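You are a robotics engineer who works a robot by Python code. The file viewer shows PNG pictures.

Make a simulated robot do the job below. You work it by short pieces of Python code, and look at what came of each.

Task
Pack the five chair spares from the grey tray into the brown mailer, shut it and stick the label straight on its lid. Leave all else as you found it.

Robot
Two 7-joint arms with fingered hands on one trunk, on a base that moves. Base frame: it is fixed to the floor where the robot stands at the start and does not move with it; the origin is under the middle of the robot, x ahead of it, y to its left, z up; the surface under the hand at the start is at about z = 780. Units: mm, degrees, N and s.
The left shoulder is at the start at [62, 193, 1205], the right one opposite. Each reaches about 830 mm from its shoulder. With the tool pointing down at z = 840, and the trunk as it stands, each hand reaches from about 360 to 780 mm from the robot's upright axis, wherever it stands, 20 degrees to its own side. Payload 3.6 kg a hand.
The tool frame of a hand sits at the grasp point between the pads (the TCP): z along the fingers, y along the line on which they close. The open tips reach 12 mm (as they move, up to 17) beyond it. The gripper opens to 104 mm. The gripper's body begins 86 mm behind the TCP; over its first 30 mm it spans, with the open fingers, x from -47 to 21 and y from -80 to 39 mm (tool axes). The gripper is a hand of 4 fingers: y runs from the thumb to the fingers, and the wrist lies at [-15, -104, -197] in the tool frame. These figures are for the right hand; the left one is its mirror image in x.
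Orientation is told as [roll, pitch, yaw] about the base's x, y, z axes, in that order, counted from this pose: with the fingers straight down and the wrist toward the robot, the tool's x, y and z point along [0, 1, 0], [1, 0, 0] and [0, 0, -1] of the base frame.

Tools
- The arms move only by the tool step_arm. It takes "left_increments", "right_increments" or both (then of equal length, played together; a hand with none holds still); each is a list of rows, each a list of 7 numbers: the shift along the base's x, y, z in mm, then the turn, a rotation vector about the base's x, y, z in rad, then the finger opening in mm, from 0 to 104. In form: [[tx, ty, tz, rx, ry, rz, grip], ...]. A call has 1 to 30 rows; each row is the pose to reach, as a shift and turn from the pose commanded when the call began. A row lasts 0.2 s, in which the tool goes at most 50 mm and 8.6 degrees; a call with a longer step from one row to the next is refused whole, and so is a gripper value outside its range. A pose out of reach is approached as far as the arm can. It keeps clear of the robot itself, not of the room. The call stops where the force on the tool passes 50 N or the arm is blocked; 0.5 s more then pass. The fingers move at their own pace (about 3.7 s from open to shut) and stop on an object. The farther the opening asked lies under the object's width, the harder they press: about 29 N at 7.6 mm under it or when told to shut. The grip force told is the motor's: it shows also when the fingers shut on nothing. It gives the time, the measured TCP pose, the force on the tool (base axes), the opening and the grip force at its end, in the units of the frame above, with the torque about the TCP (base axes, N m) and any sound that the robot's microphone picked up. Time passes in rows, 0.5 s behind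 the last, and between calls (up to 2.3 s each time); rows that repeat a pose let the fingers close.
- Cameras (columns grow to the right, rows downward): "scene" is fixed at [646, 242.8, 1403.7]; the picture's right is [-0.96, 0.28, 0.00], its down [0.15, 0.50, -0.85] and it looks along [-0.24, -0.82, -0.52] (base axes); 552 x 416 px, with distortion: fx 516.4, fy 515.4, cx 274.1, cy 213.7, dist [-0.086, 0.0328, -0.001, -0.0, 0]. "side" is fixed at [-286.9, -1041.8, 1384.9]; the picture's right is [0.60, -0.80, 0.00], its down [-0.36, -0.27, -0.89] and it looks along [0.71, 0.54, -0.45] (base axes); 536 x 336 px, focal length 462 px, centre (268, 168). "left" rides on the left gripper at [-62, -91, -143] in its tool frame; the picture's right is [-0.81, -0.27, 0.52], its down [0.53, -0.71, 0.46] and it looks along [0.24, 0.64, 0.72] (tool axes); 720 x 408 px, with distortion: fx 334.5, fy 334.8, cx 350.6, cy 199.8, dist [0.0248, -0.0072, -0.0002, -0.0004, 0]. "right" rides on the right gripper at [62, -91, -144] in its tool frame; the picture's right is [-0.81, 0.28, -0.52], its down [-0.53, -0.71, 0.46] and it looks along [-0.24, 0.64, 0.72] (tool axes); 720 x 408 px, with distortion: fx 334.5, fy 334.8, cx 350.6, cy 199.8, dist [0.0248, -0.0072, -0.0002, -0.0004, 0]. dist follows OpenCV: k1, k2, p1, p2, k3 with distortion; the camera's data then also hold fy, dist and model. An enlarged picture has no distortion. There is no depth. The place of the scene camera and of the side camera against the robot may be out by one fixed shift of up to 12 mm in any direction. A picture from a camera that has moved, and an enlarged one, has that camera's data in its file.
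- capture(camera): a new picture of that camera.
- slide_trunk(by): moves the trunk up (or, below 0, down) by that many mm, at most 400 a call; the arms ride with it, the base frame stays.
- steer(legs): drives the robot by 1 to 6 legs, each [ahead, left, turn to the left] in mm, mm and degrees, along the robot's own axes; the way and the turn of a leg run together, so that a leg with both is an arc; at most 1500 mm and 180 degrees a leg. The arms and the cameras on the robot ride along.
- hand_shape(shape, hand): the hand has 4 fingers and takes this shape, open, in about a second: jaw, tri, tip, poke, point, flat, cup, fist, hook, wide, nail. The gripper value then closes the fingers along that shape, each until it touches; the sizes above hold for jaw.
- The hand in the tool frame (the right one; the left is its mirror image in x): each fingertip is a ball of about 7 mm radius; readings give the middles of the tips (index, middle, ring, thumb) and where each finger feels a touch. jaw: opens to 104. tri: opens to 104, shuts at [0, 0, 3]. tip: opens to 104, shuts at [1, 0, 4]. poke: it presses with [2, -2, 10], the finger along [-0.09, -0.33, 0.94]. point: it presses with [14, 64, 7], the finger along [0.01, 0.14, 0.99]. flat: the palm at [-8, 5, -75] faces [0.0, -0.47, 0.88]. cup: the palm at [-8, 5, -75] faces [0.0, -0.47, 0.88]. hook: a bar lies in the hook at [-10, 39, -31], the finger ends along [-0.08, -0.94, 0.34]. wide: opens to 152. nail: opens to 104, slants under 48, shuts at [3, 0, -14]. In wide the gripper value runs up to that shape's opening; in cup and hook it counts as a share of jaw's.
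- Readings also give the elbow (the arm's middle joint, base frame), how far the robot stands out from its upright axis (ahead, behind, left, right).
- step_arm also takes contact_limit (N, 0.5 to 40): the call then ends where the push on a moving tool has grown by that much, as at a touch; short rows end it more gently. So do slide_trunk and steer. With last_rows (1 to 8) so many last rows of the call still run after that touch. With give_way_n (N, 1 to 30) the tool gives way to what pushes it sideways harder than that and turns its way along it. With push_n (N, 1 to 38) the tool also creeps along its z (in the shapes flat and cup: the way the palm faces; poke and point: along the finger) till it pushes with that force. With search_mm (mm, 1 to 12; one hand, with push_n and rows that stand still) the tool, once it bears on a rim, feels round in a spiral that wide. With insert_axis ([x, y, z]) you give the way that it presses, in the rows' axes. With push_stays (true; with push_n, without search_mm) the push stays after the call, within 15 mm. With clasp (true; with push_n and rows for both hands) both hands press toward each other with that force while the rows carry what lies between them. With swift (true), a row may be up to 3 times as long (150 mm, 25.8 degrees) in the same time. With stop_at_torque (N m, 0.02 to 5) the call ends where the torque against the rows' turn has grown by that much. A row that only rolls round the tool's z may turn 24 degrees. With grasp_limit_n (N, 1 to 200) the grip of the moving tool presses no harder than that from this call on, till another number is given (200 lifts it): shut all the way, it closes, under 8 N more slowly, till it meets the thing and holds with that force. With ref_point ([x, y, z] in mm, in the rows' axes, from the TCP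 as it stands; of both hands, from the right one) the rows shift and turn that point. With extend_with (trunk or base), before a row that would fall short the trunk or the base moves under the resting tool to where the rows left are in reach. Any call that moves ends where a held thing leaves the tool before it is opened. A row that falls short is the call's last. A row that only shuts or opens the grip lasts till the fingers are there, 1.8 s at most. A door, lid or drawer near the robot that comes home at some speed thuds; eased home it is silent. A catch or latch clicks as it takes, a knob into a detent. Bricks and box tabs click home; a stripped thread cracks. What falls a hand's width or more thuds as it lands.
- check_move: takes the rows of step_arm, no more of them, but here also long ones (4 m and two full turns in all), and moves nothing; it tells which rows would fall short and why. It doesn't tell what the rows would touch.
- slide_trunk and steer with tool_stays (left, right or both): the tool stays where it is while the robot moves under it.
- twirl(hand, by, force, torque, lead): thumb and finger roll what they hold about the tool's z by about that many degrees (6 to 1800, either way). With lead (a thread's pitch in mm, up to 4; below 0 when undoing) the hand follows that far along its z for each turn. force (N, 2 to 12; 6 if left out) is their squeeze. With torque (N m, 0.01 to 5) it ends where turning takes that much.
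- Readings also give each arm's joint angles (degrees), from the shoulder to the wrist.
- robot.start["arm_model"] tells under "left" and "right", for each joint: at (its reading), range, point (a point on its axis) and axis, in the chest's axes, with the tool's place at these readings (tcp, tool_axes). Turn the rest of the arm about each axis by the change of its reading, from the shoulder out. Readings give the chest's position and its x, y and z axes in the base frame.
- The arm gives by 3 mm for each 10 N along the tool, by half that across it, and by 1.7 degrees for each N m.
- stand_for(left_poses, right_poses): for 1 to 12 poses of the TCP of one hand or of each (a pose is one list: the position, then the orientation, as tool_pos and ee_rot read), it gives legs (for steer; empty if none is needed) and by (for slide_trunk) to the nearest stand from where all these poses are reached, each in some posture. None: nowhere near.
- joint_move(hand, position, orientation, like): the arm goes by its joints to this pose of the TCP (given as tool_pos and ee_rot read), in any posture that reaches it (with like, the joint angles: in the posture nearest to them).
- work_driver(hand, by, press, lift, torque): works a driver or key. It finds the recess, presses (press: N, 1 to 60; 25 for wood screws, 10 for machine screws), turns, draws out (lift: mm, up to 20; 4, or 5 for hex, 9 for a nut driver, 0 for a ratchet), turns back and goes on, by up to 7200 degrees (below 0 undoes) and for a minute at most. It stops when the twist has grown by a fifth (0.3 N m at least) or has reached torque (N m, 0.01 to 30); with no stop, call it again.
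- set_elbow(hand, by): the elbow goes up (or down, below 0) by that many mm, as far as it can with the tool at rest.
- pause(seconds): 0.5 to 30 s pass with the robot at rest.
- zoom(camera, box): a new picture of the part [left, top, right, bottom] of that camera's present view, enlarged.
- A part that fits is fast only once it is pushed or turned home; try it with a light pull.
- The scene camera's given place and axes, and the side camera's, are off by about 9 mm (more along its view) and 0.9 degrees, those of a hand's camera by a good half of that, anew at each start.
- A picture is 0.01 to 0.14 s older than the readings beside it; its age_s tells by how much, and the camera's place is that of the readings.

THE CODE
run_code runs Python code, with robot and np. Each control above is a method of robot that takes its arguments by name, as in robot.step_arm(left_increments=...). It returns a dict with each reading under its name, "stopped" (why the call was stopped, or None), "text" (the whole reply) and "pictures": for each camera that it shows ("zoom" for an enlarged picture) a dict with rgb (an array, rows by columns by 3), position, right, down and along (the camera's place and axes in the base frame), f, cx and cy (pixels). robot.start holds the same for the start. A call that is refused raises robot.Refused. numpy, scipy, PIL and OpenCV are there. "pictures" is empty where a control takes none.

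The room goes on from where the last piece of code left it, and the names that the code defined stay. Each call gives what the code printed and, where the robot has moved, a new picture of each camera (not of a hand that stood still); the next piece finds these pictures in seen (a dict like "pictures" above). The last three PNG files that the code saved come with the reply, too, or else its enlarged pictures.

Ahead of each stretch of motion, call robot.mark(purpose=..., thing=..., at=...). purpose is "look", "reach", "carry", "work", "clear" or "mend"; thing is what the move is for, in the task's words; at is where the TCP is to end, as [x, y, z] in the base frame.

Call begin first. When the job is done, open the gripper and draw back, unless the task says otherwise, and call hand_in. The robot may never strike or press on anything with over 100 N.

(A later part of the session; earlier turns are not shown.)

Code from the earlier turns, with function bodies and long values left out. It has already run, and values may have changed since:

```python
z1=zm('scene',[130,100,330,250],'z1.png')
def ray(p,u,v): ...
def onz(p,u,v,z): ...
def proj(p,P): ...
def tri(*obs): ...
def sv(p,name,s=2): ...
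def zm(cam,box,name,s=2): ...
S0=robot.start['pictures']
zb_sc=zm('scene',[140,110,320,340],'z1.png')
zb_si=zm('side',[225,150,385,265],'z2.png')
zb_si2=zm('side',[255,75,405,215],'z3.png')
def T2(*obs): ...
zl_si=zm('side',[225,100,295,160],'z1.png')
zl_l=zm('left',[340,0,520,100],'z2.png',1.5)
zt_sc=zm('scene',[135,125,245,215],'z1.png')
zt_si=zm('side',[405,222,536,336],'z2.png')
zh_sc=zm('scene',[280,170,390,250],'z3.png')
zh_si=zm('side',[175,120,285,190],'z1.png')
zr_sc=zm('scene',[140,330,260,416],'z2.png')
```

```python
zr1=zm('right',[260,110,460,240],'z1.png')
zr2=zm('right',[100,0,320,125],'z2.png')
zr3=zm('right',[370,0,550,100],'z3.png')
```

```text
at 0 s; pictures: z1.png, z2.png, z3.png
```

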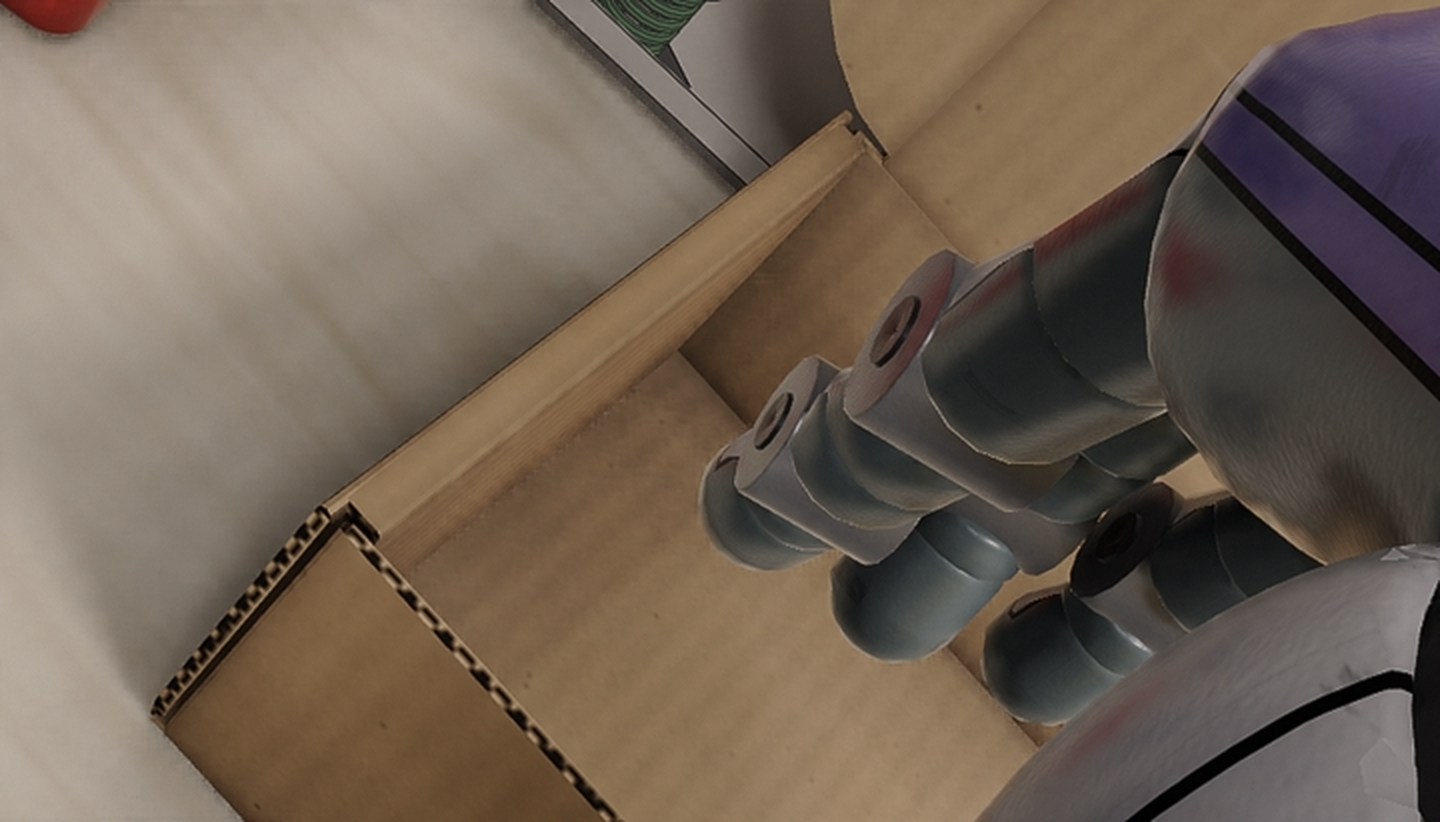

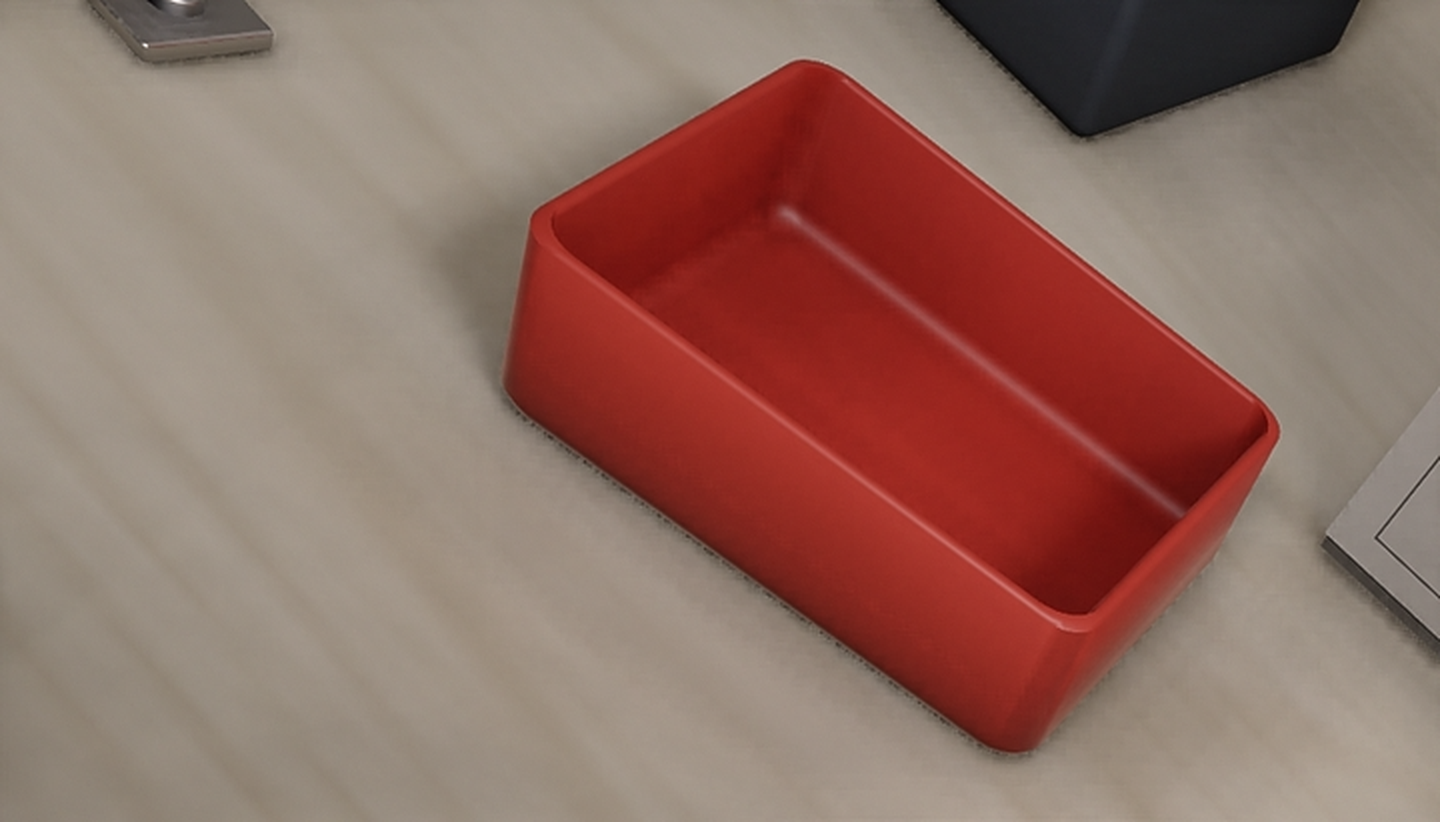

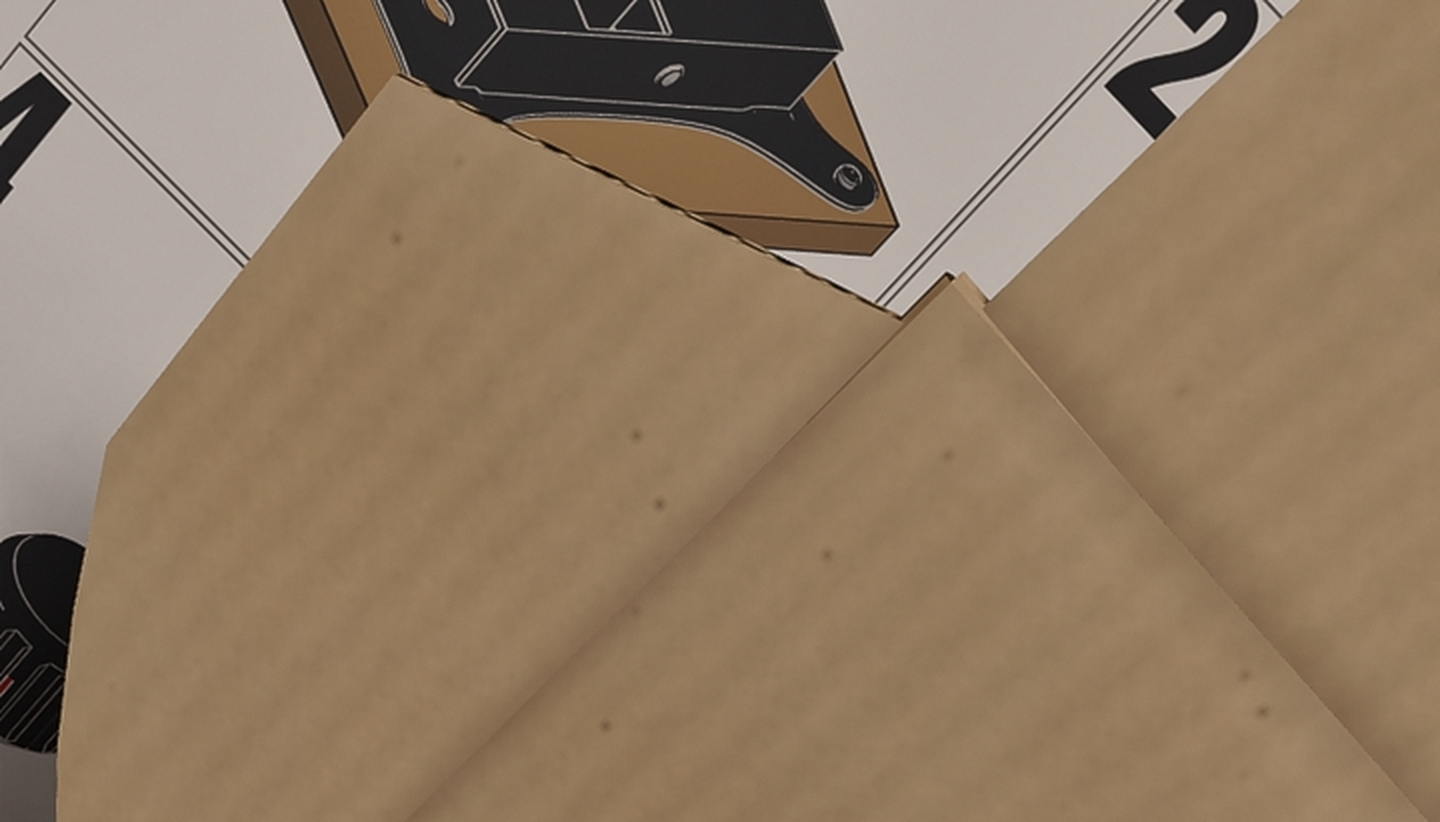

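```python
from scipy.spatial.transform import Rotation as Rot, Slerp
from scipy.optimize import least_squares
R0=np.array([[0,1,0],[1,0,0],[0,0,-1.]]).T
def Rtool(rpy): return Rot.from_euler('xyz',rpy,degrees=True).as_matrix()@R0
def rpy_of(R): return Rot.from_matrix(R@R0.T).as_euler('xyz',degrees=True)
def tips(st,h): return np.array(st[h+'_tool_pos'])+np.array(st[h+'_fingertips'])@Rtool(st[h+'_ee_rot']).T
CAL={c:np.zeros(6) for c in ['scene','side','left','right']}
def corr(p,cam,cal=None):
    c=(cal or CAL)[cam]
    M=np.stack([p['right'],p['down'],p['along']],1)
    M2=M@Rot.from_rotvec(np.radians(c[3:])).as_matrix()
    q=dict(p); q['position']=np.array(p['position'])+M@c[:3]; q['right'],q['down'],q['along']=M2.T
    return q
OBS=[];KNOWN={};ZFIX={}
def ob(n,cam,p,u,v,s=2,sig=0.8): OBS.append((n,cam,p,(u+.5)/s-.5,(v+.5)/s-.5,sig))
st0=robot.start
tp=tips(st0,'right')
for i,n in enumerate(['i0','m0','r0','t0']): KNOWN[n]=tp[i]
ob('i0','side',zh_si,548,336,sig=1.2);ob('m0','side',zh_si,605,358,sig=1.2);ob('r0','side',zh_si,662,361,sig=1.2);ob('t0','side',zh_si,209,530,sig=1.2)
ob('i0','scene',zh_sc,266,680,sig=1.2);ob('t0','scene',zh_sc,914,538,sig=1.2)
ob('i0','right',zr1,762,508,sig=1.2);ob('m0','right',zr1,893,601,sig=1.2);ob('r0','right',zr1,1044,664,sig=1.2)
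tl=tips(st0,'left');KNOWN['li0']=tl[0];KNOWN['lm0']=tl[1]
ob('li0','left',S0['left'],670,368,sig=1.5);ob('lm0','left',S0['left'],630,398,sig=1.5)
ob('FRT','scene',zb_sc,764,394);ob('FRT','side',zb_si,496,464);ob('FRT','right',S0['right'],961,782,sig=1.5)
ob('FLT','scene',zb_sc,745,678);ob('FLT','side',zh_si,609,595);ob('FLT','right',zr1,320,508)
ob('FLB','scene',zb_sc,745,796);ob('FLB','side',zb_si,149,333,sig=1.5);ob('FLB','right',zr1,151,712)
ob('FRB','side',zb_si,494,636);ob('FRB','right',S0['right'],855,787,sig=1.5)
ob('BLT','scene',zb_sc,398,667,sig=1.5);ob('BLT','side',zb_si,450,91,sig=1.5);ob('BLT','right',zr1,846,111)
ob('BRT','scene',zb_sc,491,387,sig=2);ob('BRT','side',zb_si,837,332)
ob('BLin','side',zb_si,454,240,sig=1.5);ob('BLin','right',zr1,679,350,sig=1.5)
ob('LidL','scene',zt_sc,456,787);ob('LidL','side',zl_si,920,121);ob('LidL','right',zr3,956,274)
ob('LidR','scene',zt_sc,695,242,sig=1.5);ob('LidR','side',zb_si2,668,315,sig=1.5)
ob('LfT','scene',zb_sc,346,508,sig=1.5);ob('LfT','side',zl_si,751,168);ob('LfT','right',zr3,397,75)
ob('RfT','scene',zt_sc,759,247);ob('RfT','side',zb_si,965,89)
ob('redBR','scene',zr_sc,246,428,sig=1.5);ob('redBR','side',zh_si,867,370,sig=1.5);ob('redBR','right',zr2,1273,423,sig=1.5)
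ob('redFR','scene',zr_sc,760,335,sig=1.5);ob('redFR','side',zh_si,680,468,sig=1.5);ob('redFR','right',zr2,1075,622,sig=1.5);ob('redFR','left',S0['left'],1345,36,sig=1.5)
ob('redFL','side',zh_si,430,370,sig=1.5);ob('redFL','right',zr2,541,222,sig=1.5);ob('redFL','left',S0['left'],1093,192,sig=1.5)
ob('redBL','right',zr2,812,64,sig=1.5);ob('redBL','left',S0['left'],1000,108,sig=1.5)
ob('sign','scene',zr_sc,104,443);ob('sign','side',zh_si,990,444);ob('sign','right',zr2,1377,538)
ob('dispFR','side',zl_si,580,585,sig=1.5);ob('dispFR','right',zr2,1085,136,sig=1.5);ob('dispFR','left',zl_l,866,200,1.5,sig=1.5)
ob('labFL','side',zl_si,270,276);ob('labFL','left',zl_l,346,263,1.5)
ob('labFR','side',zl_si,433,354);ob('labFR','left',zl_l,719,38,1.5)
ob('tabF','side',zh_si,291,382,sig=1.2);ob('tabF','right',zr2,144,44,sig=1.2);ob('tabF','left',S0['left'],938,310,sig=1.5)
ob('tabB','side',zh_si,355,366,sig=1.2);ob('tabB','right',zr2,272,33,sig=1.2);ob('tabB','left',S0['left'],932,277,sig=1.5)
ZFIX={'FLB':0,'FRB':0,'dispFR':0}
def BA(verbose=True,ztp=(780,4)):
    global CAL,PTS,ZT
    names=sorted({o[0] for o in OBS if o[0] not in KNOWN}); cams=list(CAL)
    X0=[tri(*[(corr(o[2],o[1]),o[3],o[4]) for o in OBS if o[0]==n])[0] for n in names]
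    x0=np.concatenate([np.concatenate([CAL[c] for c in cams]),np.ravel(X0),[780]])
    def f(x):
        cal={c:x[6*i:6*i+6] for i,c in enumerate(cams)}
        P=dict(KNOWN);P.update({n:x[24+3*i:27+3*i] for i,n in enumerate(names)})
        r=[];cache={}
        for n,c,p,u,v,sig in OBS:
            if id(p) not in cache: cache[id(p)]=corr(p,c,cal)
            q=cache[id(p)];d=np.linalg.norm(P[n]-q['position'])
            r+=list((proj(q,P[n])[0]-[u,v])*d/q['f']/sig)
        for c in cams:
            s=(9,9,12,.6,.6,.6) if c in('scene','side') else (3,3,4,.35,.35,.35)
            r+=list(cal[c]/s)
        for n,dz in ZFIX.items(): r.append((P[n][2]-x[-1]-dz)/0.8)
        r.append((x[-1]-ztp[0])/ztp[1])
        return np.array(r)
    s=least_squares(f,x0,loss='soft_l1',f_scale=2); x=s.x
    CAL={c:x[6*i:6*i+6] for i,c in enumerate(cams)}
    PTS={n:x[24+3*i:27+3*i] for i,n in enumerate(names)};ZT=x[-1]
    r=f(x)
    if verbose:
        print(CAL,ZT)
        for i,o in enumerate(OBS):
            e=np.hypot(*r[2*i:2*i+2])*o[5]
            if e>1.6: print('res',o[0],o[1],round(e,1))
BA()
for n,P in PTS.items(): print(n,P)
```

```text
{'scene': array([ 4.58, -2.84,  5.27,  0.76, -0.46,  0.38]), 'side': array([  5.69,  -2.09, -12.34,   0.34,  -0.49,   0.19]), 'left': array([-0.15,  1.98,  2.72,  0.03, -0.22,  0.44]), 'right': array([ 0.59, -2.83,  6.38, -0.19,  0.18,  0.02])} 783.3736819295062
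res BRT scene 1.7
res redFR left 1.6
BLT [ 598.69 -439.25  857.08]
BLin [ 590.8  -447.36  786.71]
BRT [ 514.51 -674.65  858.08]
FLB [ 448.65 -387.17  783.59]
FLT [ 448.41 -386.71  855.76]
FRB [ 366.43 -621.77  783.36]
FRT [ 366.15 -620.3   857.01]
LfT [ 614.14 -390.69  981.18]
LidL [ 593.61 -450.99 1010.98]
LidR [ 518.71 -661.11 1011.47]
RfT [ 496.37 -722.16  981.61]
dispFR [ 746.91 -234.16  783.3 ]
labFL [ 735.72 -132.15  855.93]
labFR [ 718.39 -206.4   855.88]
redBL [ 654.64 -207.45  819.91]
redBR [ 651.73 -311.11  819.07]
redFL [ 574.6  -203.67  818.8 ]
redFR [ 569.27 -307.22  819.63]
sign [ 675.75 -338.93  793.49]
tabB [ 613.   -133.15  785.07]
tabF [ 592.01 -124.88  784.83]
at 0 s; pictures: none, as the robot has not moved
```

```python
YAW=-19.45
U=np.array([np.cos(np.radians(YAW)),np.sin(np.radians(YAW)),0]);V=np.array([-U[1],U[0],0]);Z=np.array([0,0,1.])
MB=np.stack([U,V,Z],1)
def toB(P): return np.array(P)@MB
def frB(P): return np.array(P,float)@MB.T
def oz(p,cam,u,v,z,s=2): return toB(onz(corr(p,cam),(u+.5)/s-.5,(v+.5)/s-.5,z))
def tr(*obs,s=2):
    X,e=tri(*[(corr(p,c),(u+.5)/s-.5,(v+.5)/s-.5) for p,c,u,v in obs]); return toB(X),e
for n,P in PTS.items(): print(n,toB(P))
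print('bench edge',oz(zb_sc,'scene',866,45,782),oz(zb_sc,'scene',890,820,782),oz(zb_sc,'scene',285,41,782),oz(S0['left'],'left',1430,440,782))
print('tray rim',[oz(zt_sc,'scene',u,v,797) for u,v in [(355,138),(950,146),(200,742)]],[oz(zt_si,'side',u,v,797) for u,v in [(340,203),(683,30)]])
print('green top',[oz(zt_si,'side',u,v,812) for u,v in [(690,354),(773,300),(975,423),(892,479)]],'bot',[oz(zt_si,'side',u,v,785) for u,v in [(678,405),(877,535),(959,478)]])
print('lever',[oz(zt_si,'side',u,v,800) for u,v in [(490,160),(550,126),(683,258),(719,235)]],oz(zt_si,'side',680,286,785))
print('blue',[oz(zt_sc,'scene',u,v,815) for u,v in [(389,171),(528,169),(364,263),(490,260)]])
print('pad1',[oz(zt_sc,'scene',u,v,806) for u,v in [(305,325),(252,505),(340,525),(400,310)]])
print('pad2',[oz(zt_sc,'scene',u,v,806) for u,v in [(750,168),(810,190),(770,300)]])
print('tilt board',[oz(zb_sc,'scene',u,v,782) for u,v in [(585,225),(832,228)]],[oz(zb_sc,'scene',u,v,800) for u,v in [(623,60),(833,63)]])
print('knob',tr((z1,'scene',398*2,28*2),(zt_si,'side',1025,580)))
print('red cap',oz(zt_si,'side',308,108,792))
print('sign',tr((zb_sc,'scene',18,60),(S0['side'],'side',447*2,106*2)),tr((S0['scene'],'scene',6*2,250*2),(S0['side'],'side',310*2,70*2)))
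print('tuck top',tr((zb_sc,'scene',446,46),(zb_si2,'side',645,155)),tr((zb_sc,'scene',364,200),(zb_si2,'side',392,56)))
```

```text
BLT [ 710.79 -214.83  857.08]
BLin [ 706.05 -225.11  786.71]
BRT [ 709.79 -464.83  858.08]
FLB [ 551.97 -215.68  783.59]
FLT [ 551.59 -215.33  855.76]
FRB [ 552.56 -464.28  783.36]
FRT [ 551.8  -462.98  857.01]
LfT [ 709.19 -163.9   981.18]
LidL [ 709.91 -227.59 1010.98]
LidR [ 709.25 -450.66 1011.47]
RfT [ 708.51 -515.66  981.61]
dispFR [782.26  27.92 783.3 ]
labFL [737.74 120.38 855.93]
labFR [746.12  44.59 855.88]
redBL [686.36  22.37 819.91]
redBR [718.13 -76.34 819.07]
redFL [609.62  -0.71 818.8 ]
redFR [ 639.08 -100.13  819.63]
sign [750.05 -94.57 793.49]
tabB [622.35  78.57 785.07]
tabF [599.81  79.37 784.83]
bench edge [  480.76 -1223.65   782.  ] [ 483.78 -204.8   782.  ] [ 1033.49 -1217.29   782.  ] [480.57 -66.73 782.  ]
tray rim [array([  938.83, -1017.34,   797.  ]), array([  739.07, -1017.13,   797.  ]), array([ 883.75, -612.36,  797.  ])] [array([ 742.92, -602.53,  797.  ]), array([ 936.53, -601.78,  797.  ])]
green top [array([ 758.33, -728.75,  812.  ]), array([ 803.62, -727.29,  812.  ]), array([ 803.3 , -796.36,  812.  ]), array([ 759.84, -796.55,  812.  ])] bot [array([ 765.39, -725.17,  785.  ]), array([ 765.64, -794.47,  785.  ]), array([ 809.45, -794.16,  785.  ])]
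lever [array([ 803.34, -617.57,  800.  ]), array([ 838.16, -616.18,  800.  ]), array([ 812.87, -689.74,  800.  ]), array([ 833.88, -688.83,  800.  ])] [ 817.6  -688.43  785.  ]
blue [array([ 909.21, -947.44,  815.  ]), array([ 865.07, -950.56,  815.  ]), array([ 900.48, -875.9 ,  815.  ]), array([ 862.28, -879.49,  815.  ])]
pad1 [array([ 913.44, -849.86,  806.  ]), array([ 899.04, -730.12,  806.  ]), array([ 871.36, -718.87,  806.  ]), array([ 887.09, -861.67,  806.  ])]
pad2 [array([ 798.36, -975.05,  806.  ]), array([ 776.18, -957.79,  806.  ]), array([ 775.53, -872.95,  806.  ])]
tilt board [array([ 700.51, -830.36,  782.  ]), array([ 511.99, -832.15,  782.  ])] [array([  700.51, -1130.9 ,   800.  ]), array([  512.04, -1129.46,   800.  ])]
knob (array([ 605.19, -895.7 ,  939.6 ]), [0.3, 0.3])
red cap [ 782.97 -552.73  792.  ]
sign (array([ 951.9 , -476.53, 1047.7 ]), [0.0, 0.0]) (array([ 888.07,  -56.72, 1049.  ]), [0.6, 0.6])
tuck top (array([ 709.91, -427.93, 1077.2 ]), [0.6, 0.6]) (array([ 710.41, -247.68, 1076.8 ]), [0.6, 0.6])
at 0 s; pictures: none, as the robot has not moved
```

```python
print('leg',oz(S0['right'],'right',368,748,0),oz(S0['right'],'right',388,768,0))
def pose(u,v,z,yaw=0,pitch=0,roll=0): return list(frB([u,v,z]))+[roll,pitch,YAW+yaw]
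rp=[pose(822,-655,795),pose(787,-760,797),pose(878,-788,797),pose(883,-913,797),pose(805,-900,797),pose(655,-340,800),pose(600,-300,800),pose(600,-390,800),pose(620,-340,920),pose(883,-913,900)]
r=robot.stand_for(right_poses=rp);print(r)
AM=robot.start['arm_model']
def fk(h,q,full=False):
    m=AM[h];R=np.eye(3);t=np.zeros(3);pts=[]
    for i in range(7):
        p=np.array(m['point'][i]);a=np.array(m['axis'][i]);a=a/np.linalg.norm(a)
        pts.append(R@p+t)
        Ri=Rot.from_rotvec(a*np.radians(q[i]-m['at'][i])).as_matrix()
        t=R@(p-Ri@p)+t;R=R@Ri
    P=R@np.array(m['tcp'])+t;Rt=R@np.array(m['tool_axes']).T
    return (P,Rt,np.array(pts)) if full else (P,Rt)
C=np.array(st0['chest position']);CA=np.array(st0['chest axes']).T
for h in('left','right'):
    P,Rt,pts=fk(h,st0[h+'_joint angles'],True);print(C+CA@P,rpy_of(CA@Rt),C+pts@CA.T)
zs=zm('side',[0,0,260,336],'z1.png');zs=zm('scene',[330,40,552,416],'z2.png')
```

```text
leg [ 520.55 -310.41    0.  ] [ 521.63 -348.31    0.  ]
{'stopped': None, 'text': 'legs: [[0.0, -675.0, 0.0]]\nby: -200.0', 'legs': [[0.0, -675.0, 0.0]], 'by': -200.0, 'pictures': {}}
[448.75 -24.98 949.17] [0.03 0.02 0.01] [[  62.04  124.8  1203.98]
 [  62.04  192.8  1203.98]
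 [ 107.65  189.73 1122.36]
 [ 232.79  162.97  942.94]
 [ 283.18  100.43  996.82]
 [ 344.38  -10.11 1146.42]
 [ 377.47  -10.11 1102.51]]
[ 344.5  -417.59  954.68] [ 0.04  0.01 -0.01] [[  62.04 -124.4  1203.98]
 [  62.04 -192.4  1203.98]
 [  30.97 -260.   1147.19]
 [ -16.77 -432.39 1018.53]
 [  71.41 -449.93 1053.86]
 [ 240.12 -432.71 1151.91]
 [ 273.22 -432.69 1108.  ]]
at 0 s; pictures: scene, side, z1.png, z2.png
```

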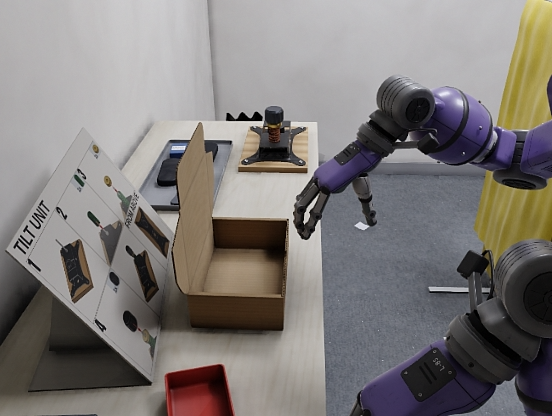

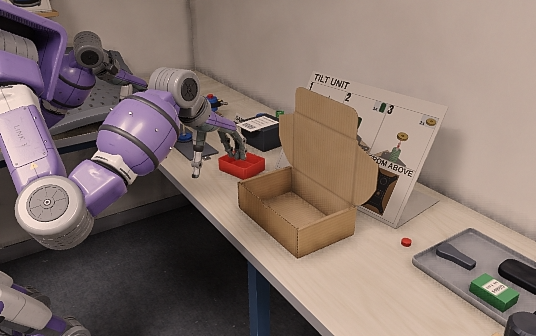

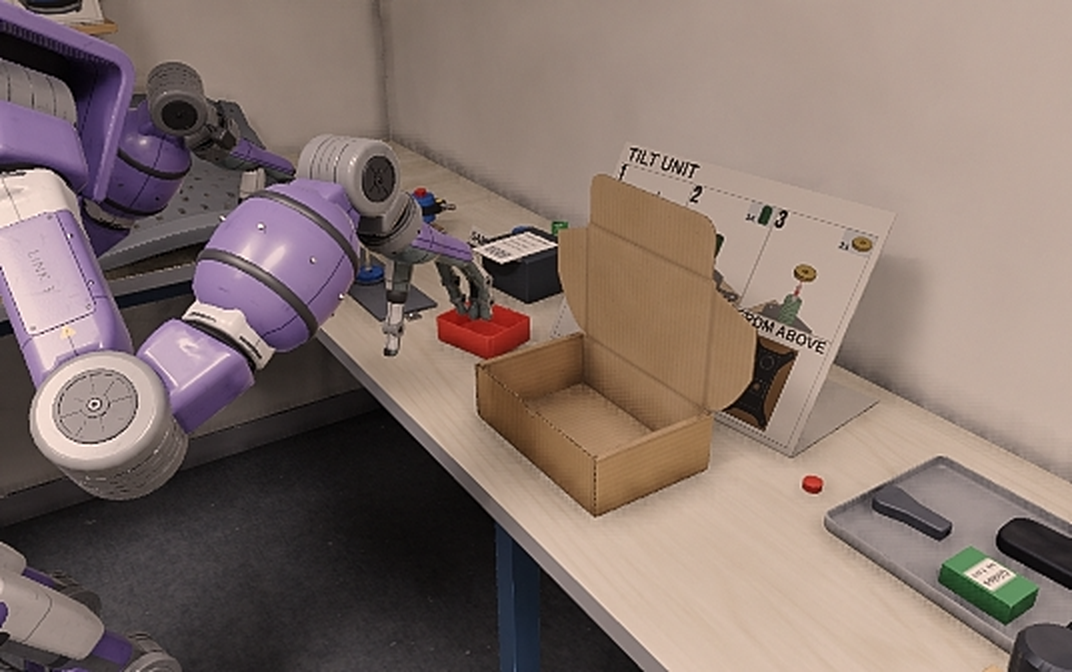

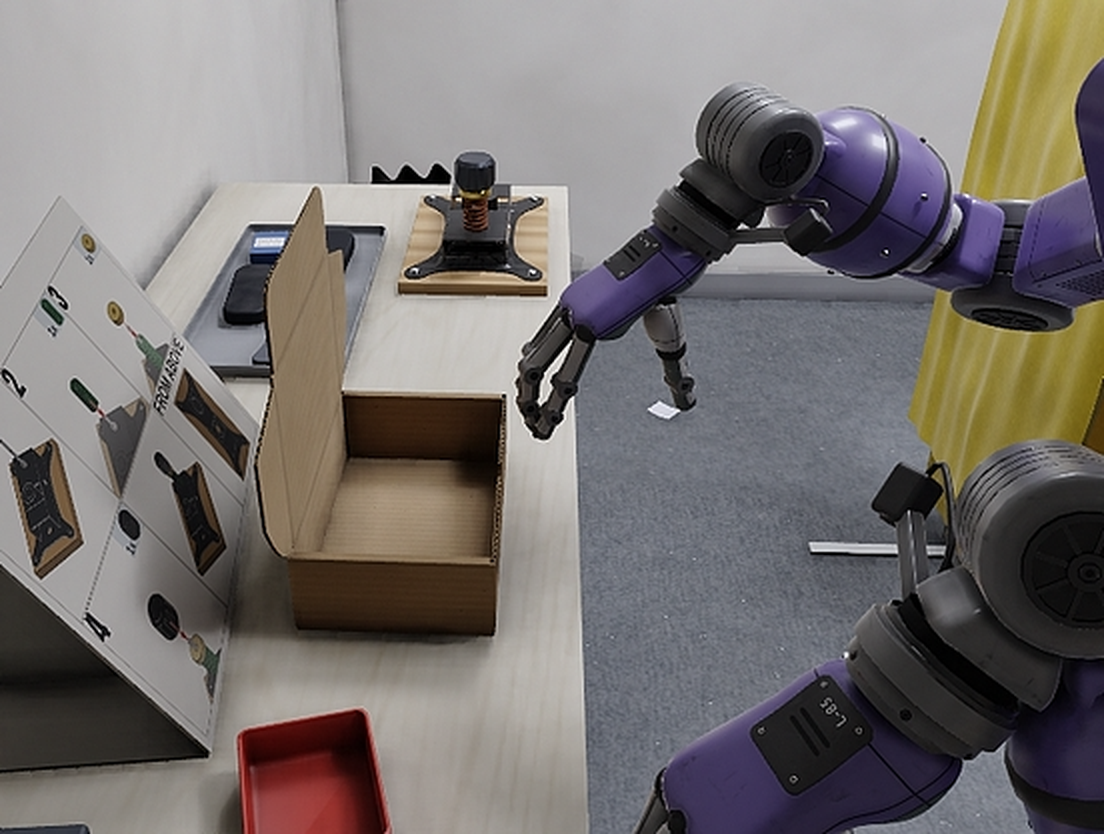

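```python
print('curtain foot',oz(zs,'scene',810,545,20),oz(zs,'scene',945,548,20),'hem',oz(zs,'scene',908,420,150),oz(zs,'scene',945,520,150))
def chest_at(u,v,head,dz=0,tilt=24.9,dx=43.9):
    Rh=Rot.from_euler('z',YAW+head,degrees=True).as_matrix()
    return frB([u,v,0])+Rh@np.array([dx,0,1212.4+dz]),Rh@Rot.from_euler('y',tilt,degrees=True).as_matrix()
def ik(h,P,R,ch,q0,w=0.02,elbz=None):
    C,CA=ch;Pc=CA.T@(np.array(P)-C);Rc=CA.T@R
    lo,hi=np.array(AM[h]['range']).T;q0=np.clip(q0,lo+.5,hi-.5)
    def f(q):
        p,r,pts=fk(h,q,True)
        e=[p-Pc,Rot.from_matrix(r@Rc.T).as_rotvec()*300,w*(q-q0)]
        if elbz is not None: e.append([0.05*((C+CA@pts[3])[2]-elbz)])
        return np.concatenate(e)
    s=least_squares(f,q0,bounds=(lo,hi));p,r,pts=fk(h,s.x,True)
    return s.x,np.linalg.norm(s.fun[:6]),toB(C+pts@CA.T)
def RB(yaw=0,pitch=0,roll=0): return Rtool([roll,pitch,YAW+yaw])
for su,sv_ in [(215,-560),(225,-620)]:
  ch=chest_at(su,sv_,0);print(su,sv_)
  for p in rp:
    q,e,pts=ik('right',p[:3],Rtool(p[3:]),ch,np.array(st0['right_joint angles']))
    print(toB(p[:3]).round(),q.round(),round(e,1),'elb',pts[3].round(),'wr',pts[5].round())
```

```text
curtain foot [  -19.76 -1301.69    20.  ] [ -279.66 -1304.15    20.  ] hem [ -255.59 -1563.52   150.  ] [ -228.67 -1222.     150.  ]
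215 -560
[ 822. -655.  795.] [ 51.  -1. -14.  81.  -4. -71.  15.] 0.0 elb [ 442. -738.  938.] wr [ 718. -670.  992.]
[ 787. -760.  797.] [ 44.  11.  -7.  93.   8. -73.   8.] 0.0 elb [ 404. -808.  923.] wr [ 683. -775.  994.]
[ 878. -788.  797.] [ 62.   9.  -5.  63.  10. -63.   0.] 0.0 elb [ 485. -799.  974.] wr [ 774. -803.  994.]
[ 883. -913.  797.] [ 68.  19.   1.  48.  23. -57. -16.] 0.0 elb [ 499. -855. 1008.] wr [ 779. -928.  994.]
[ 805. -900.  797.] [ 48.  23.   1.  79.  25. -67.  -6.] 0.0 elb [ 417. -876.  952.] wr [ 701. -915.  994.]
[ 655. -340.  800.] [ 51. -23. -58.  70. -21. -85.  61.] 0.0 elb [ 414. -608.  962.] wr [ 551. -355.  997.]
[ 600. -300.  800.] [ 69. -23. -87.  68.   6. -91.  88.] 0.6 elb [ 470. -604. 1007.] wr [ 496. -316.  997.]
[ 600. -390.  800.] [ 28. -22. -50.  92. -39. -84.  44.] 0.0 elb [ 313. -617.  924.] wr [ 496. -405.  997.]
[ 620. -340.  920.] [  61.  -23.  -64.   88.  -11. -109.   62.] 0.0 elb [ 452. -607.  989.] wr [ 516. -355. 1117.]
[ 883. -913.  900.] [ 71.  23.  -1.  63.  24. -74.  -9.] 0.0 elb [ 504. -873. 1024.] wr [ 779. -928. 1097.]
225 -620
[ 822. -655.  795.] [ 51.  -7. -18.  79. -10. -71.  20.] 0.0 elb [ 449. -765.  940.] wr [ 718. -670.  992.]
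[ 787. -760.  797.] [ 43.   5. -12.  95.   1. -75.  13.] 0.0 elb [ 410. -834.  917.] wr [ 683. -775.  994.]
[ 878. -788.  797.] [ 59.   4.  -8.  68.   4. -65.   7.] 0.0 elb [ 487. -830.  963.] wr [ 774. -803.  994.]
[ 883. -913.  797.] [ 62.  15.  -2.  61.  17. -62.  -6.] 0.0 elb [ 492. -892.  980.] wr [ 779. -928.  994.]
[ 805. -900.  797.] [ 45.  18.  -2.  87.  18. -70.   1.] 0.0 elb [ 417. -910.  936.] wr [ 701. -915.  994.]
[ 655. -340.  800.] [ 77. -23. -90.  62.  15. -83.  89.] 20.3 elb [ 503. -664. 1033.] wr [ 548. -380.  998.]
[ 600. -300.  800.] [ 70. -23. -90.  69.   8. -87.  91.] 48.2 elb [ 482. -664. 1009.] wr [ 495. -375.  997.]
[ 600. -390.  800.] [ 43. -23. -64.  78. -27. -90.  62.] 0.0 elb [ 384. -667.  944.] wr [ 496. -405.  997.]
[ 620. -340.  920.] [ 94. -23. -90.  79.  33. -98.  96.] 16.8 elb [ 545. -664. 1106.] wr [ 518. -376. 1116.]
[ 883. -913.  900.] [ 67.  19.  -4.  73.  20. -78.  -1.] 0.0 elb [ 506. -911. 1002.] wr [ 779. -928. 1097.]
at 0 s; pictures: none, as the robot has not moved
```

```python
def segd(a,b,P):
    t=np.clip(((P-a)@(b-a))/((b-a)@(b-a)),0,1);return np.linalg.norm(a+np.outer(t,b-a)-P,axis=1).min()
KNOB=np.array([[605+25*np.cos(a),-896+25*np.sin(a),z] for a in np.linspace(0,6.28,13) for z in(942,910,880)])
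LID=np.array([[710,v,z] for v in np.linspace(-451,-228,12) for z in np.linspace(860,1080,12)]+[[710,v,z] for v in (-516,-164) for z in (900,940,982)])
def clear(pts,O): return round(min(segd(pts[1],pts[3],O)-62,segd(pts[3],pts[4],O)-70,segd(pts[4],pts[5],O)-68))
for su,sv_,hd in [(215,-500,19.45),(215,-540,19.45),(215,-460,19.45),(215,-500,10)]:
  ch=chest_at(su,sv_,hd);print(su,sv_,hd)
  for p in rp:
    q,e,pts=ik('right',p[:3],Rtool(p[3:]),ch,np.array(st0['right_joint angles']))
    print(toB(p[:3]).round(),q.round(),round(e,1),'elb',pts[3].round(),clear(pts,KNOB),clear(pts,LID))
```

```text
215 -500 19.45
[ 822. -655.  795.] [ 34.  22.   5.  99.  11. -74.  18.] 0.0 elb [ 448. -749.  924.] 85 87
[ 787. -760.  797.] [ 20.  32.  16. 103.  25. -69.  13.] 0.0 elb [ 402. -822.  943.] 12 193
[ 878. -788.  797.] [ 40.  34.  12.  78.  28. -64.   3.] 0.0 elb [ 485. -801.  966.] -4 221
[ 883. -913.  797.] [ 44.  44.  17.  56.  43. -57. -18.] 0.0 elb [ 503. -839. 1006.] -26 310
[ 805. -900.  797.] [ 18.  44.  26.  82.  45. -59.  -5.] 0.0 elb [ 414. -873.  986.] -28 331
[ 655. -340.  800.] [ 33. -11. -32. 101. -33. -89.  45.] 0.0 elb [ 378. -569.  907.] 301 92
[ 600. -300.  800.] [ 30. -15. -40.  99. -39. -91.  51.] 0.0 elb [ 352. -551.  911.] 320 146
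[ 600. -390.  800.] [ 20.  -7. -33. 117. -36. -90.  42.] 0.0 elb [ 320. -611.  895.] 305 146
[ 620. -340.  920.] [  89.   16.  -82.  117.   31. -115.  105.] 0.1 elb [ 618. -622. 1071.] 211 63
[ 883. -913.  900.] [ 43.  52.  17.  69.  46. -70.  -8.] 0.0 elb [ 501. -870. 1037.] 29 337
215 -540 19.45
[ 822. -655.  795.] [ 37.  18.   1.  99.   6. -75.  21.] 0.0 elb [ 453. -763.  919.] 76 87
[ 787. -760.  797.] [ 23.  28.  12. 105.  20. -72.  16.] 0.0 elb [ 407. -840.  932.] 4 193
[ 878. -788.  797.] [ 41.  31.  10.  81.  23. -66.   7.] 0.0 elb [ 487. -822.  957.] -18 224
[ 883. -913.  797.] [ 41.  41.  16.  65.  38. -59. -10.] 0.0 elb [ 495. -870.  992.] -35 329
[ 805. -900.  797.] [ 19.  41.  23.  89.  40. -61.   1.] 0.0 elb [ 412. -901.  974.] -32 331
[ 655. -340.  800.] [ 38. -15. -34.  93. -34. -88.  49.] 0.0 elb [ 390. -583.  919.] 280 92
[ 600. -300.  800.] [ 35. -19. -42.  90. -39. -91.  56.] 0.0 elb [ 366. -563.  924.] 300 146
[ 600. -390.  800.] [ 25. -10. -37. 110. -38. -91.  46.] 0.0 elb [ 334. -625.  900.] 284 146
[ 620. -340.  920.] [  87.    8.  -80.  108.   28. -115.  101.] 0.1 elb [ 607. -624. 1063.] 205 71
[ 883. -913.  900.] [ 43.  49.  15.  77.  42. -72.  -2.] 0.0 elb [ 500. -900. 1024.] 21 350
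215 -460 19.45
[ 822. -655.  795.] [ 32.  26.   8.  98.  16. -72.  16.] 0.0 elb [ 442. -734.  931.] 94 87
[ 787. -760.  797.] [ 18.  36.  20. 100.  31. -66.   9.] 0.0 elb [ 397. -801.  955.] 21 193
[ 878. -788.  797.] [ 39.  38.  14.  73.  33. -61.  -2.] 0.0 elb [ 486. -778.  977.] 11 217
[ 883. -913.  797.] [ 49.  47.  19.  45.  46. -55. -28.] 0.0 elb [ 519. -804. 1026.] -11 278
[ 805. -900.  797.] [ 19.  47.  28.  75.  51. -57. -13.] 0.0 elb [ 421. -842.  998.] -23 326
[ 655. -340.  800.] [ 29.  -7. -29. 108. -31. -89.  41.] 0.0 elb [ 366. -555.  899.] 321 92
[ 600. -300.  800.] [ 26. -11. -38. 108. -38. -91.  47.] 0.0 elb [ 338. -538.  902.] 342 146
[ 600. -390.  800.] [ 16.  -4. -29. 123. -33. -89.  39.] 0.0 elb [ 305. -596.  893.] 328 146
[ 620. -340.  920.] [  88.   23.  -82.  125.   32. -115.  106.] 0.1 elb [ 623. -620. 1073.] 213 60
[ 883. -913.  900.] [ 46.  54.  18.  61.  49. -68. -16.] 0.0 elb [ 508. -835. 1051.] 39 312
215 -500 10
[ 822. -655.  795.] [ 43.  14.  -3.  92.   6. -73.  14.] 0.0 elb [ 443. -730.  925.] 99 87
[ 787. -760.  797.] [ 33.  26.   6.  98.  21. -71.   8.] 0.0 elb [ 401. -803.  931.] 19 193
[ 878. -788.  797.] [ 52.  25.   4.  70.  22. -64.  -2.] 0.0 elb [ 486. -784.  967.] 8 217
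[ 883. -913.  797.] [ 60.  34.   9.  49.  34. -57. -22.] 0.0 elb [ 508. -827. 1012.] -24 297
[ 805. -900.  797.] [ 36.  38.  13.  78.  38. -63.  -9.] 0.0 elb [ 417. -859.  971.] -36 328
[ 655. -340.  800.] [ 35. -16. -37.  94. -33. -85.  43.] 0.0 elb [ 365. -562.  918.] 313 92
[ 600. -300.  800.] [ 31. -20. -46.  92. -39. -88.  50.] 0.0 elb [ 338. -546.  922.] 331 146
[ 600. -390.  800.] [ 22. -11. -39. 111. -36. -87.  40.] 0.0 elb [ 305. -601.  901.] 320 146
[ 620. -340.  920.] [  81.    4.  -77.  110.   21. -115.   91.] 0.1 elb [ 569. -628. 1036.] 193 90
[ 883. -913.  900.] [ 62.  40.   8.  63.  35. -72. -13.] 0.0 elb [ 508. -850. 1031.] 23 318
at 0 s; pictures: none, as the robot has not moved
```

```python
def clear(pts,O):
    d=pts[4]-pts[5];d/=np.linalg.norm(d)
    return round(min(segd(pts[1],pts[3],O)-62,segd(pts[3],pts[4],O)-70,segd(pts[4],pts[5],O)-50,segd(pts[5]+75*d,pts[5]+120*d,O)-63))
rp=[pose(822,-655,795),pose(787,-760,797),pose(878,-788,797),pose(883,-913,797),pose(805,-900,797),pose(805,-900,900),pose(630,-600,890),pose(630,-340,890),pose(655,-340,800),pose(600,-300,800),pose(600,-390,800)]
for su,sv_,hd in [(215,-500,19.45),(200,-540,19.45),(215,-540,10)]:
  ch=chest_at(su,sv_,hd);print(su,sv_,hd);q=np.array(st0['right_joint angles'])
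  for p in rp:
    q,e,pts=ik('right',p[:3],Rtool(p[3:]),ch,q,w=0.005,elbz=1110)
    print(toB(p[:3]).round(),q.round(),round(e,1),'elb',pts[3].round(),clear(pts,KNOB),clear(pts,LID))
```

```text
215 -500 19.45
[ 822. -655.  795.] [ 76.  65. -80.  99.  30. -53.  76.] 0.0 elb [ 547. -873. 1108.] 63 105
[ 787. -760.  797.] [ 30.  75. -32. 103.  33. -45.  62.] 0.0 elb [ 468. -930. 1111.] 33 211
[ 878. -788.  797.] [ 65.  69. -63.  78.  51. -37.  43.] 0.0 elb [ 524. -894. 1110.] 50 244
[ 883. -913.  797.] [ 60.  70. -54.  56.  85. -30.   1.] 0.0 elb [ 515. -902. 1110.] 47 352
[ 805. -900.  797.] [  7.  74.  -2.  82.  62. -32.  22.] 0.0 elb [ 437. -943. 1110.] 20 349
[ 805. -900.  900.] [ -5.  70.  30.  93.  63. -53.  16.] 0.0 elb [ 414. -950. 1110.] 94 365
[ 630. -600.  890.] [ 65.  70. -69. 144.  24. -89.  92.] 14.8 elb [ 520. -898. 1111.] 100 169
[ 630. -340.  890.] [  98.   17.  -95.  114.   37. -104.  114.] 0.0 elb [ 634. -622. 1110.] 231 53
[ 655. -340.  800.] [  99.   14. -112.  101.   35.  -87.  121.] 0.0 elb [ 632. -609. 1110.] 242 42
[ 600. -300.  800.] [ 100.    3. -114.   99.   39.  -91.  128.] 0.0 elb [ 616. -553. 1110.] 290 46
[ 600. -390.  800.] [  99.   18. -117.  117.   32.  -94.  131.] 0.0 elb [ 635. -632. 1110.] 224 67
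200 -540 19.45
[ 822. -655.  795.] [ 84.  58. -88.  95.  31. -54.  79.] 0.0 elb [ 559. -883. 1109.] 63 105
[ 787. -760.  797.] [ 54.  73. -57. 102.  31. -48.  68.] 0.0 elb [ 485. -952. 1110.] 31 211
[ 878. -788.  797.] [ 75.  65. -73.  76.  49. -38.  50.] 0.0 elb [ 532. -914. 1110.] 50 244
[ 883. -913.  797.] [ 67.  68. -62.  59.  77. -30.  13.] 0.0 elb [ 513. -931. 1110.] 50 359
[ 805. -900.  797.] [ 21.  74. -18.  85.  55. -34.  33.] 0.0 elb [ 442. -975. 1110.] 22 349
[ 805. -900.  900.] [ 156.   95. -147.   95.   65.  -41.   34.] 0.3 elb [ 433. -993. 1178.] 115 366
[ 630. -600.  890.] [ 80.  63. -82. 142.  25. -94.  98.] 0.0 elb [ 543. -903. 1111.] 96 184
[ 630. -340.  890.] [  98.   11.  -94.  103.   38. -101.  110.] 0.0 elb [ 613. -630. 1110.] 224 67
[ 655. -340.  800.] [  99.    8. -110.   91.   38.  -84.  117.] 0.0 elb [ 609. -615. 1110.] 236 57
[ 600. -300.  800.] [  99.   -2. -112.   88.   41.  -88.  123.] 0.0 elb [ 589. -565. 1110.] 280 66
[ 600. -390.  800.] [ 100.   13. -115.  108.   35.  -91.  128.] 0.0 elb [ 616. -643. 1110.] 213 80
215 -540 10
[ 822. -655.  795.] [ 92.  46. -96.  91.  33. -54.  79.] 0.0 elb [ 559. -882. 1109.] 63 105
[ 787. -760.  797.] [ 79.  63. -83. 100.  32. -49.  70.] 0.0 elb [ 490. -957. 1110.] 30 211
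[ 878. -788.  797.] [ 88.  54. -87.  73.  49. -39.  51.] 0.0 elb [ 534. -917. 1110.] 51 244
[ 883. -913.  797.] [ 83.  58. -80.  57.  76. -30.  15.] 0.0 elb [ 513. -938. 1110.] 51 361
[ 805. -900.  797.] [ 61.  71. -59.  84.  53. -35.  36.] 0.0 elb [ 445. -986. 1110.] 23 349
[ 805. -900.  900.] [ 45.  72. -24.  95.  57. -55.  27.] 0.0 elb [ 423. -996. 1110.] 96 365
[ 630. -600.  890.] [ 90.  50. -92. 139.  27. -94.  98.] 0.0 elb [ 545. -903. 1110.] 95 184
[ 630. -340.  890.] [ 98.  -1. -96.  98.  37. -99. 108.] 0.0 elb [ 596. -635. 1110.] 220 79
[ 655. -340.  800.] [  99.   -4. -112.   85.   39.  -81.  115.] 0.0 elb [ 591. -619. 1110.] 233 68
[ 600. -300.  800.] [  99.  -14. -114.   82.   42.  -85.  120.] 0.0 elb [ 569. -571. 1110.] 275 80
[ 600. -390.  800.] [ 100.    2. -116.  103.   36.  -89.  125.] 0.0 elb [ 600. -650. 1110.] 208 89
at 0 s; pictures: none, as the robot has not moved
```

```python
print('other bench',oz(S0['left'],'left',385,630,782),oz(S0['left'],'left',330,815,782))
ST=dict(st0);GR={'left':104.,'right':104.};CMD={}
def upd(r,show=True,hs=('left','right')):
    global LAST
    LAST=r;ST.update({k:v for k,v in r.items() if k!='pictures'})
    if show:
        for h in hs:
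            if h+'_tool_pos' in r:
                e=rpy_of(MB.T@Rtool(r[h+'_ee_rot']))
                print(h,toB(r[h+'_tool_pos']).round(1),e.round(1),'F',toB(r[h+'_ft_force']).round(1),'w',r[h+'_gripper_width'],'g',r[h+'_grasp_force'],'elb',toB(r[h+'_elbow']).round(),'q',np.round(r[h+'_joint angles']))
        std=('t:','left_tool','left_ee','left_ft','left_moment','left_gr','left_shape','left_fingertips','left_joint','left_elbow','right_tool','right_ee','right_ft','right_moment','right_gr','right_shape','right_fingertips','right_joint','right_elbow','trunk travel','robot x','stands out','chest ')
        for l in r['text'].split('\n'):
            if not l.startswith(std): print('  >',l)
        if r.get('stopped'): print('STOPPED',r['stopped'])
    return r
def cur(h): return toB(ST[h+'_tool_pos']),MB.T@Rtool(ST[h+'_ee_rot'])
def sync(*hs):
    for h in hs or ('left','right'): CMD[h]=cur(h)
sync()
def Q(yaw=0,pitch=0,roll=0): return Rtool([roll,pitch,yaw])   # orientation in the bench frame
def mkpath(h,wps,blend):
    P=[CMD[h][0]];R=[CMD[h][1]];G=[GR[h]]
    for w in wps:
        P.append(np.array(w[0],float) if w[0] is not None else P[-1]);R.append(w[1] if len(w)>1 and w[1] is not None else R[-1]);G.append(w[2] if len(w)>2 and w[2] is not None else G[-1])
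    return np.array(P),R,np.array(G,float)
def plan(left=None,right=None,v=40,w=7,blend=25,hold=0,n=None):
    D={h:mkpath(h,x,blend) for h,x in(('left',left),('right',right)) if x}
    K=len(next(iter(D.values()))[0])
    L=np.array([max(max(np.linalg.norm(P[i+1]-P[i])/v,np.degrees(Rot.from_matrix(R[i+1]@R[i].T).magnitude())/w,1e-3) for P,R,G in D.values()) for i in range(K-1)])
    S=np.concatenate([[0],np.cumsum(L)]);T=S[-1]
    N=n or max(2,int(np.ceil(T+1.0)))
    wt=np.ones(N)
    if N>=3: wt[0]=.55;wt[-1]=.45
    s=np.cumsum(wt)/wt.sum()*T
    out={}
    for h,(P,R,G) in D.items():
        sl=Slerp(S,Rot.from_matrix(np.array(R)));rows=[]
        for x in s:
            b=min(blend/v,x,T-x);xs=np.clip(x+np.linspace(-b,b,9),0,T)
            p=np.array([np.interp(xs,S,P[:,k]).mean() for k in range(3)])
            rows.append((p,sl(min(x,T)).as_matrix(),float(G[min(K-1,np.searchsorted(S,x-1e-9))])))
        out[h]=rows+[rows[-1]]*hold
    return out
def torows(h,rows):
    p0,r0=CMD[h]
    return [[float(a) for a in list(frB(p-p0))+list(frB(Rot.from_matrix(r@r0.T).as_rotvec()))+[g]] for p,r,g in rows]
def chk(pl):
    N=len(next(iter(pl.values())));idx=np.unique(np.linspace(0,N-1,min(N,30)).round().astype(int))
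    r=robot.check_move(**{h+'_increments':torows(h,[x[i] for i in idx]) for h,x in pl.items()});print(N,'rows:',r['text']);return r
def run(pl,show=True,**kw):
    N=len(next(iter(pl.values())))
    for a in range(0,N,30):
        r=robot.step_arm(**{h+'_increments':torows(h,x[a:a+30]) for h,x in pl.items()},**kw)
        upd(r,show and (a+30>=N or r['stopped']),list(pl))
        for h,x in pl.items():
            e=x[a:a+30][-1];GR[h]=e[2];CMD[h]=(e[0],e[1])
        if r['stopped']: sync(*pl);break
    return r
def mark(purpose,thing,at): robot.mark(purpose=purpose,thing=thing,at=[float(a) for a in frB(at)])
pl=plan(left=[(toB([350,360,960]),)],right=[(toB([360,-415,1025]),Q(9.45))],v=42)
chk(pl)
```

```text
other bench [480.95 499.32 782.  ] [367.85 507.42 782.  ]
11 rows: left hand would fall short: row 6, 7, 8, 9, 10, 11 (row 6: joint 4, 6 at its end (1 is at the shoulder); short by 20.0 mm and 0.0 degrees; another posture of the arm reaches the last pose; with extend_with the robot looks for a place from which the rows are in reach)
left fingertips at the last pose, as now bent (base frame): [[409.0, 353.0, 957.0], [410.0, 370.0, 956.0], [411.0, 387.0, 960.0], [292.0, 359.0, 958.0]]
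right fingertips at the last pose, as now bent (base frame): [[418.0, -419.0, 1022.0], [416.0, -436.0, 1021.0], [413.0, -452.0, 1025.0], [302.0, -404.0, 1023.0]]
at 0 s; pictures: scene, side
```

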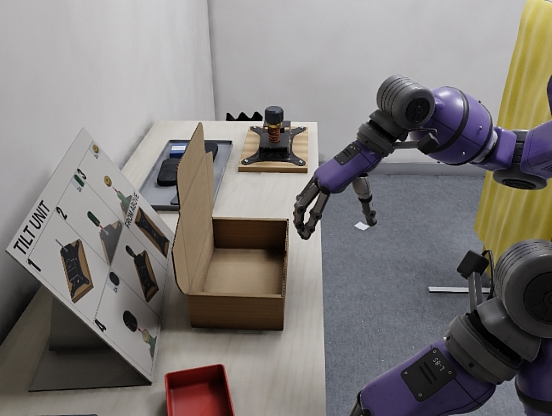

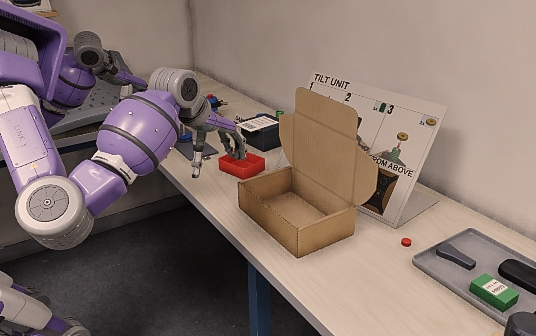

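```python
for tgt,mid in [([390,390,950],[450,190,935]),([400,390,950],[475,190,940])]:
    pl=plan(left=[(toB(mid),Q(0)),(toB(tgt),Q(-20))],right=[(toB([352,-416,990]),Q(14.5)),(toB([360,-415,1025]),Q(9.45))],v=42,blend=80)
    chk(pl)
```

```text
12 rows: every row is in reach
left fingertips at the last pose, as now bent (base frame): [[432.0, 348.0, 947.0], [443.0, 360.0, 946.0], [455.0, 373.0, 950.0], [345.0, 427.0, 948.0]]
right fingertips at the last pose, as now bent (base frame): [[418.0, -419.0, 1022.0], [416.0, -436.0, 1021.0], [413.0, -452.0, 1025.0], [302.0, -404.0, 1023.0]]
12 rows: every row is in reach
left fingertips at the last pose, as now bent (base frame): [[442.0, 348.0, 947.0], [453.0, 360.0, 946.0], [465.0, 373.0, 950.0], [355.0, 427.0, 948.0]]
right fingertips at the last pose, as now bent (base frame): [[418.0, -419.0, 1022.0], [416.0, -436.0, 1021.0], [413.0, -452.0, 1025.0], [302.0, -404.0, 1023.0]]
at 0 s; pictures: scene, side
```

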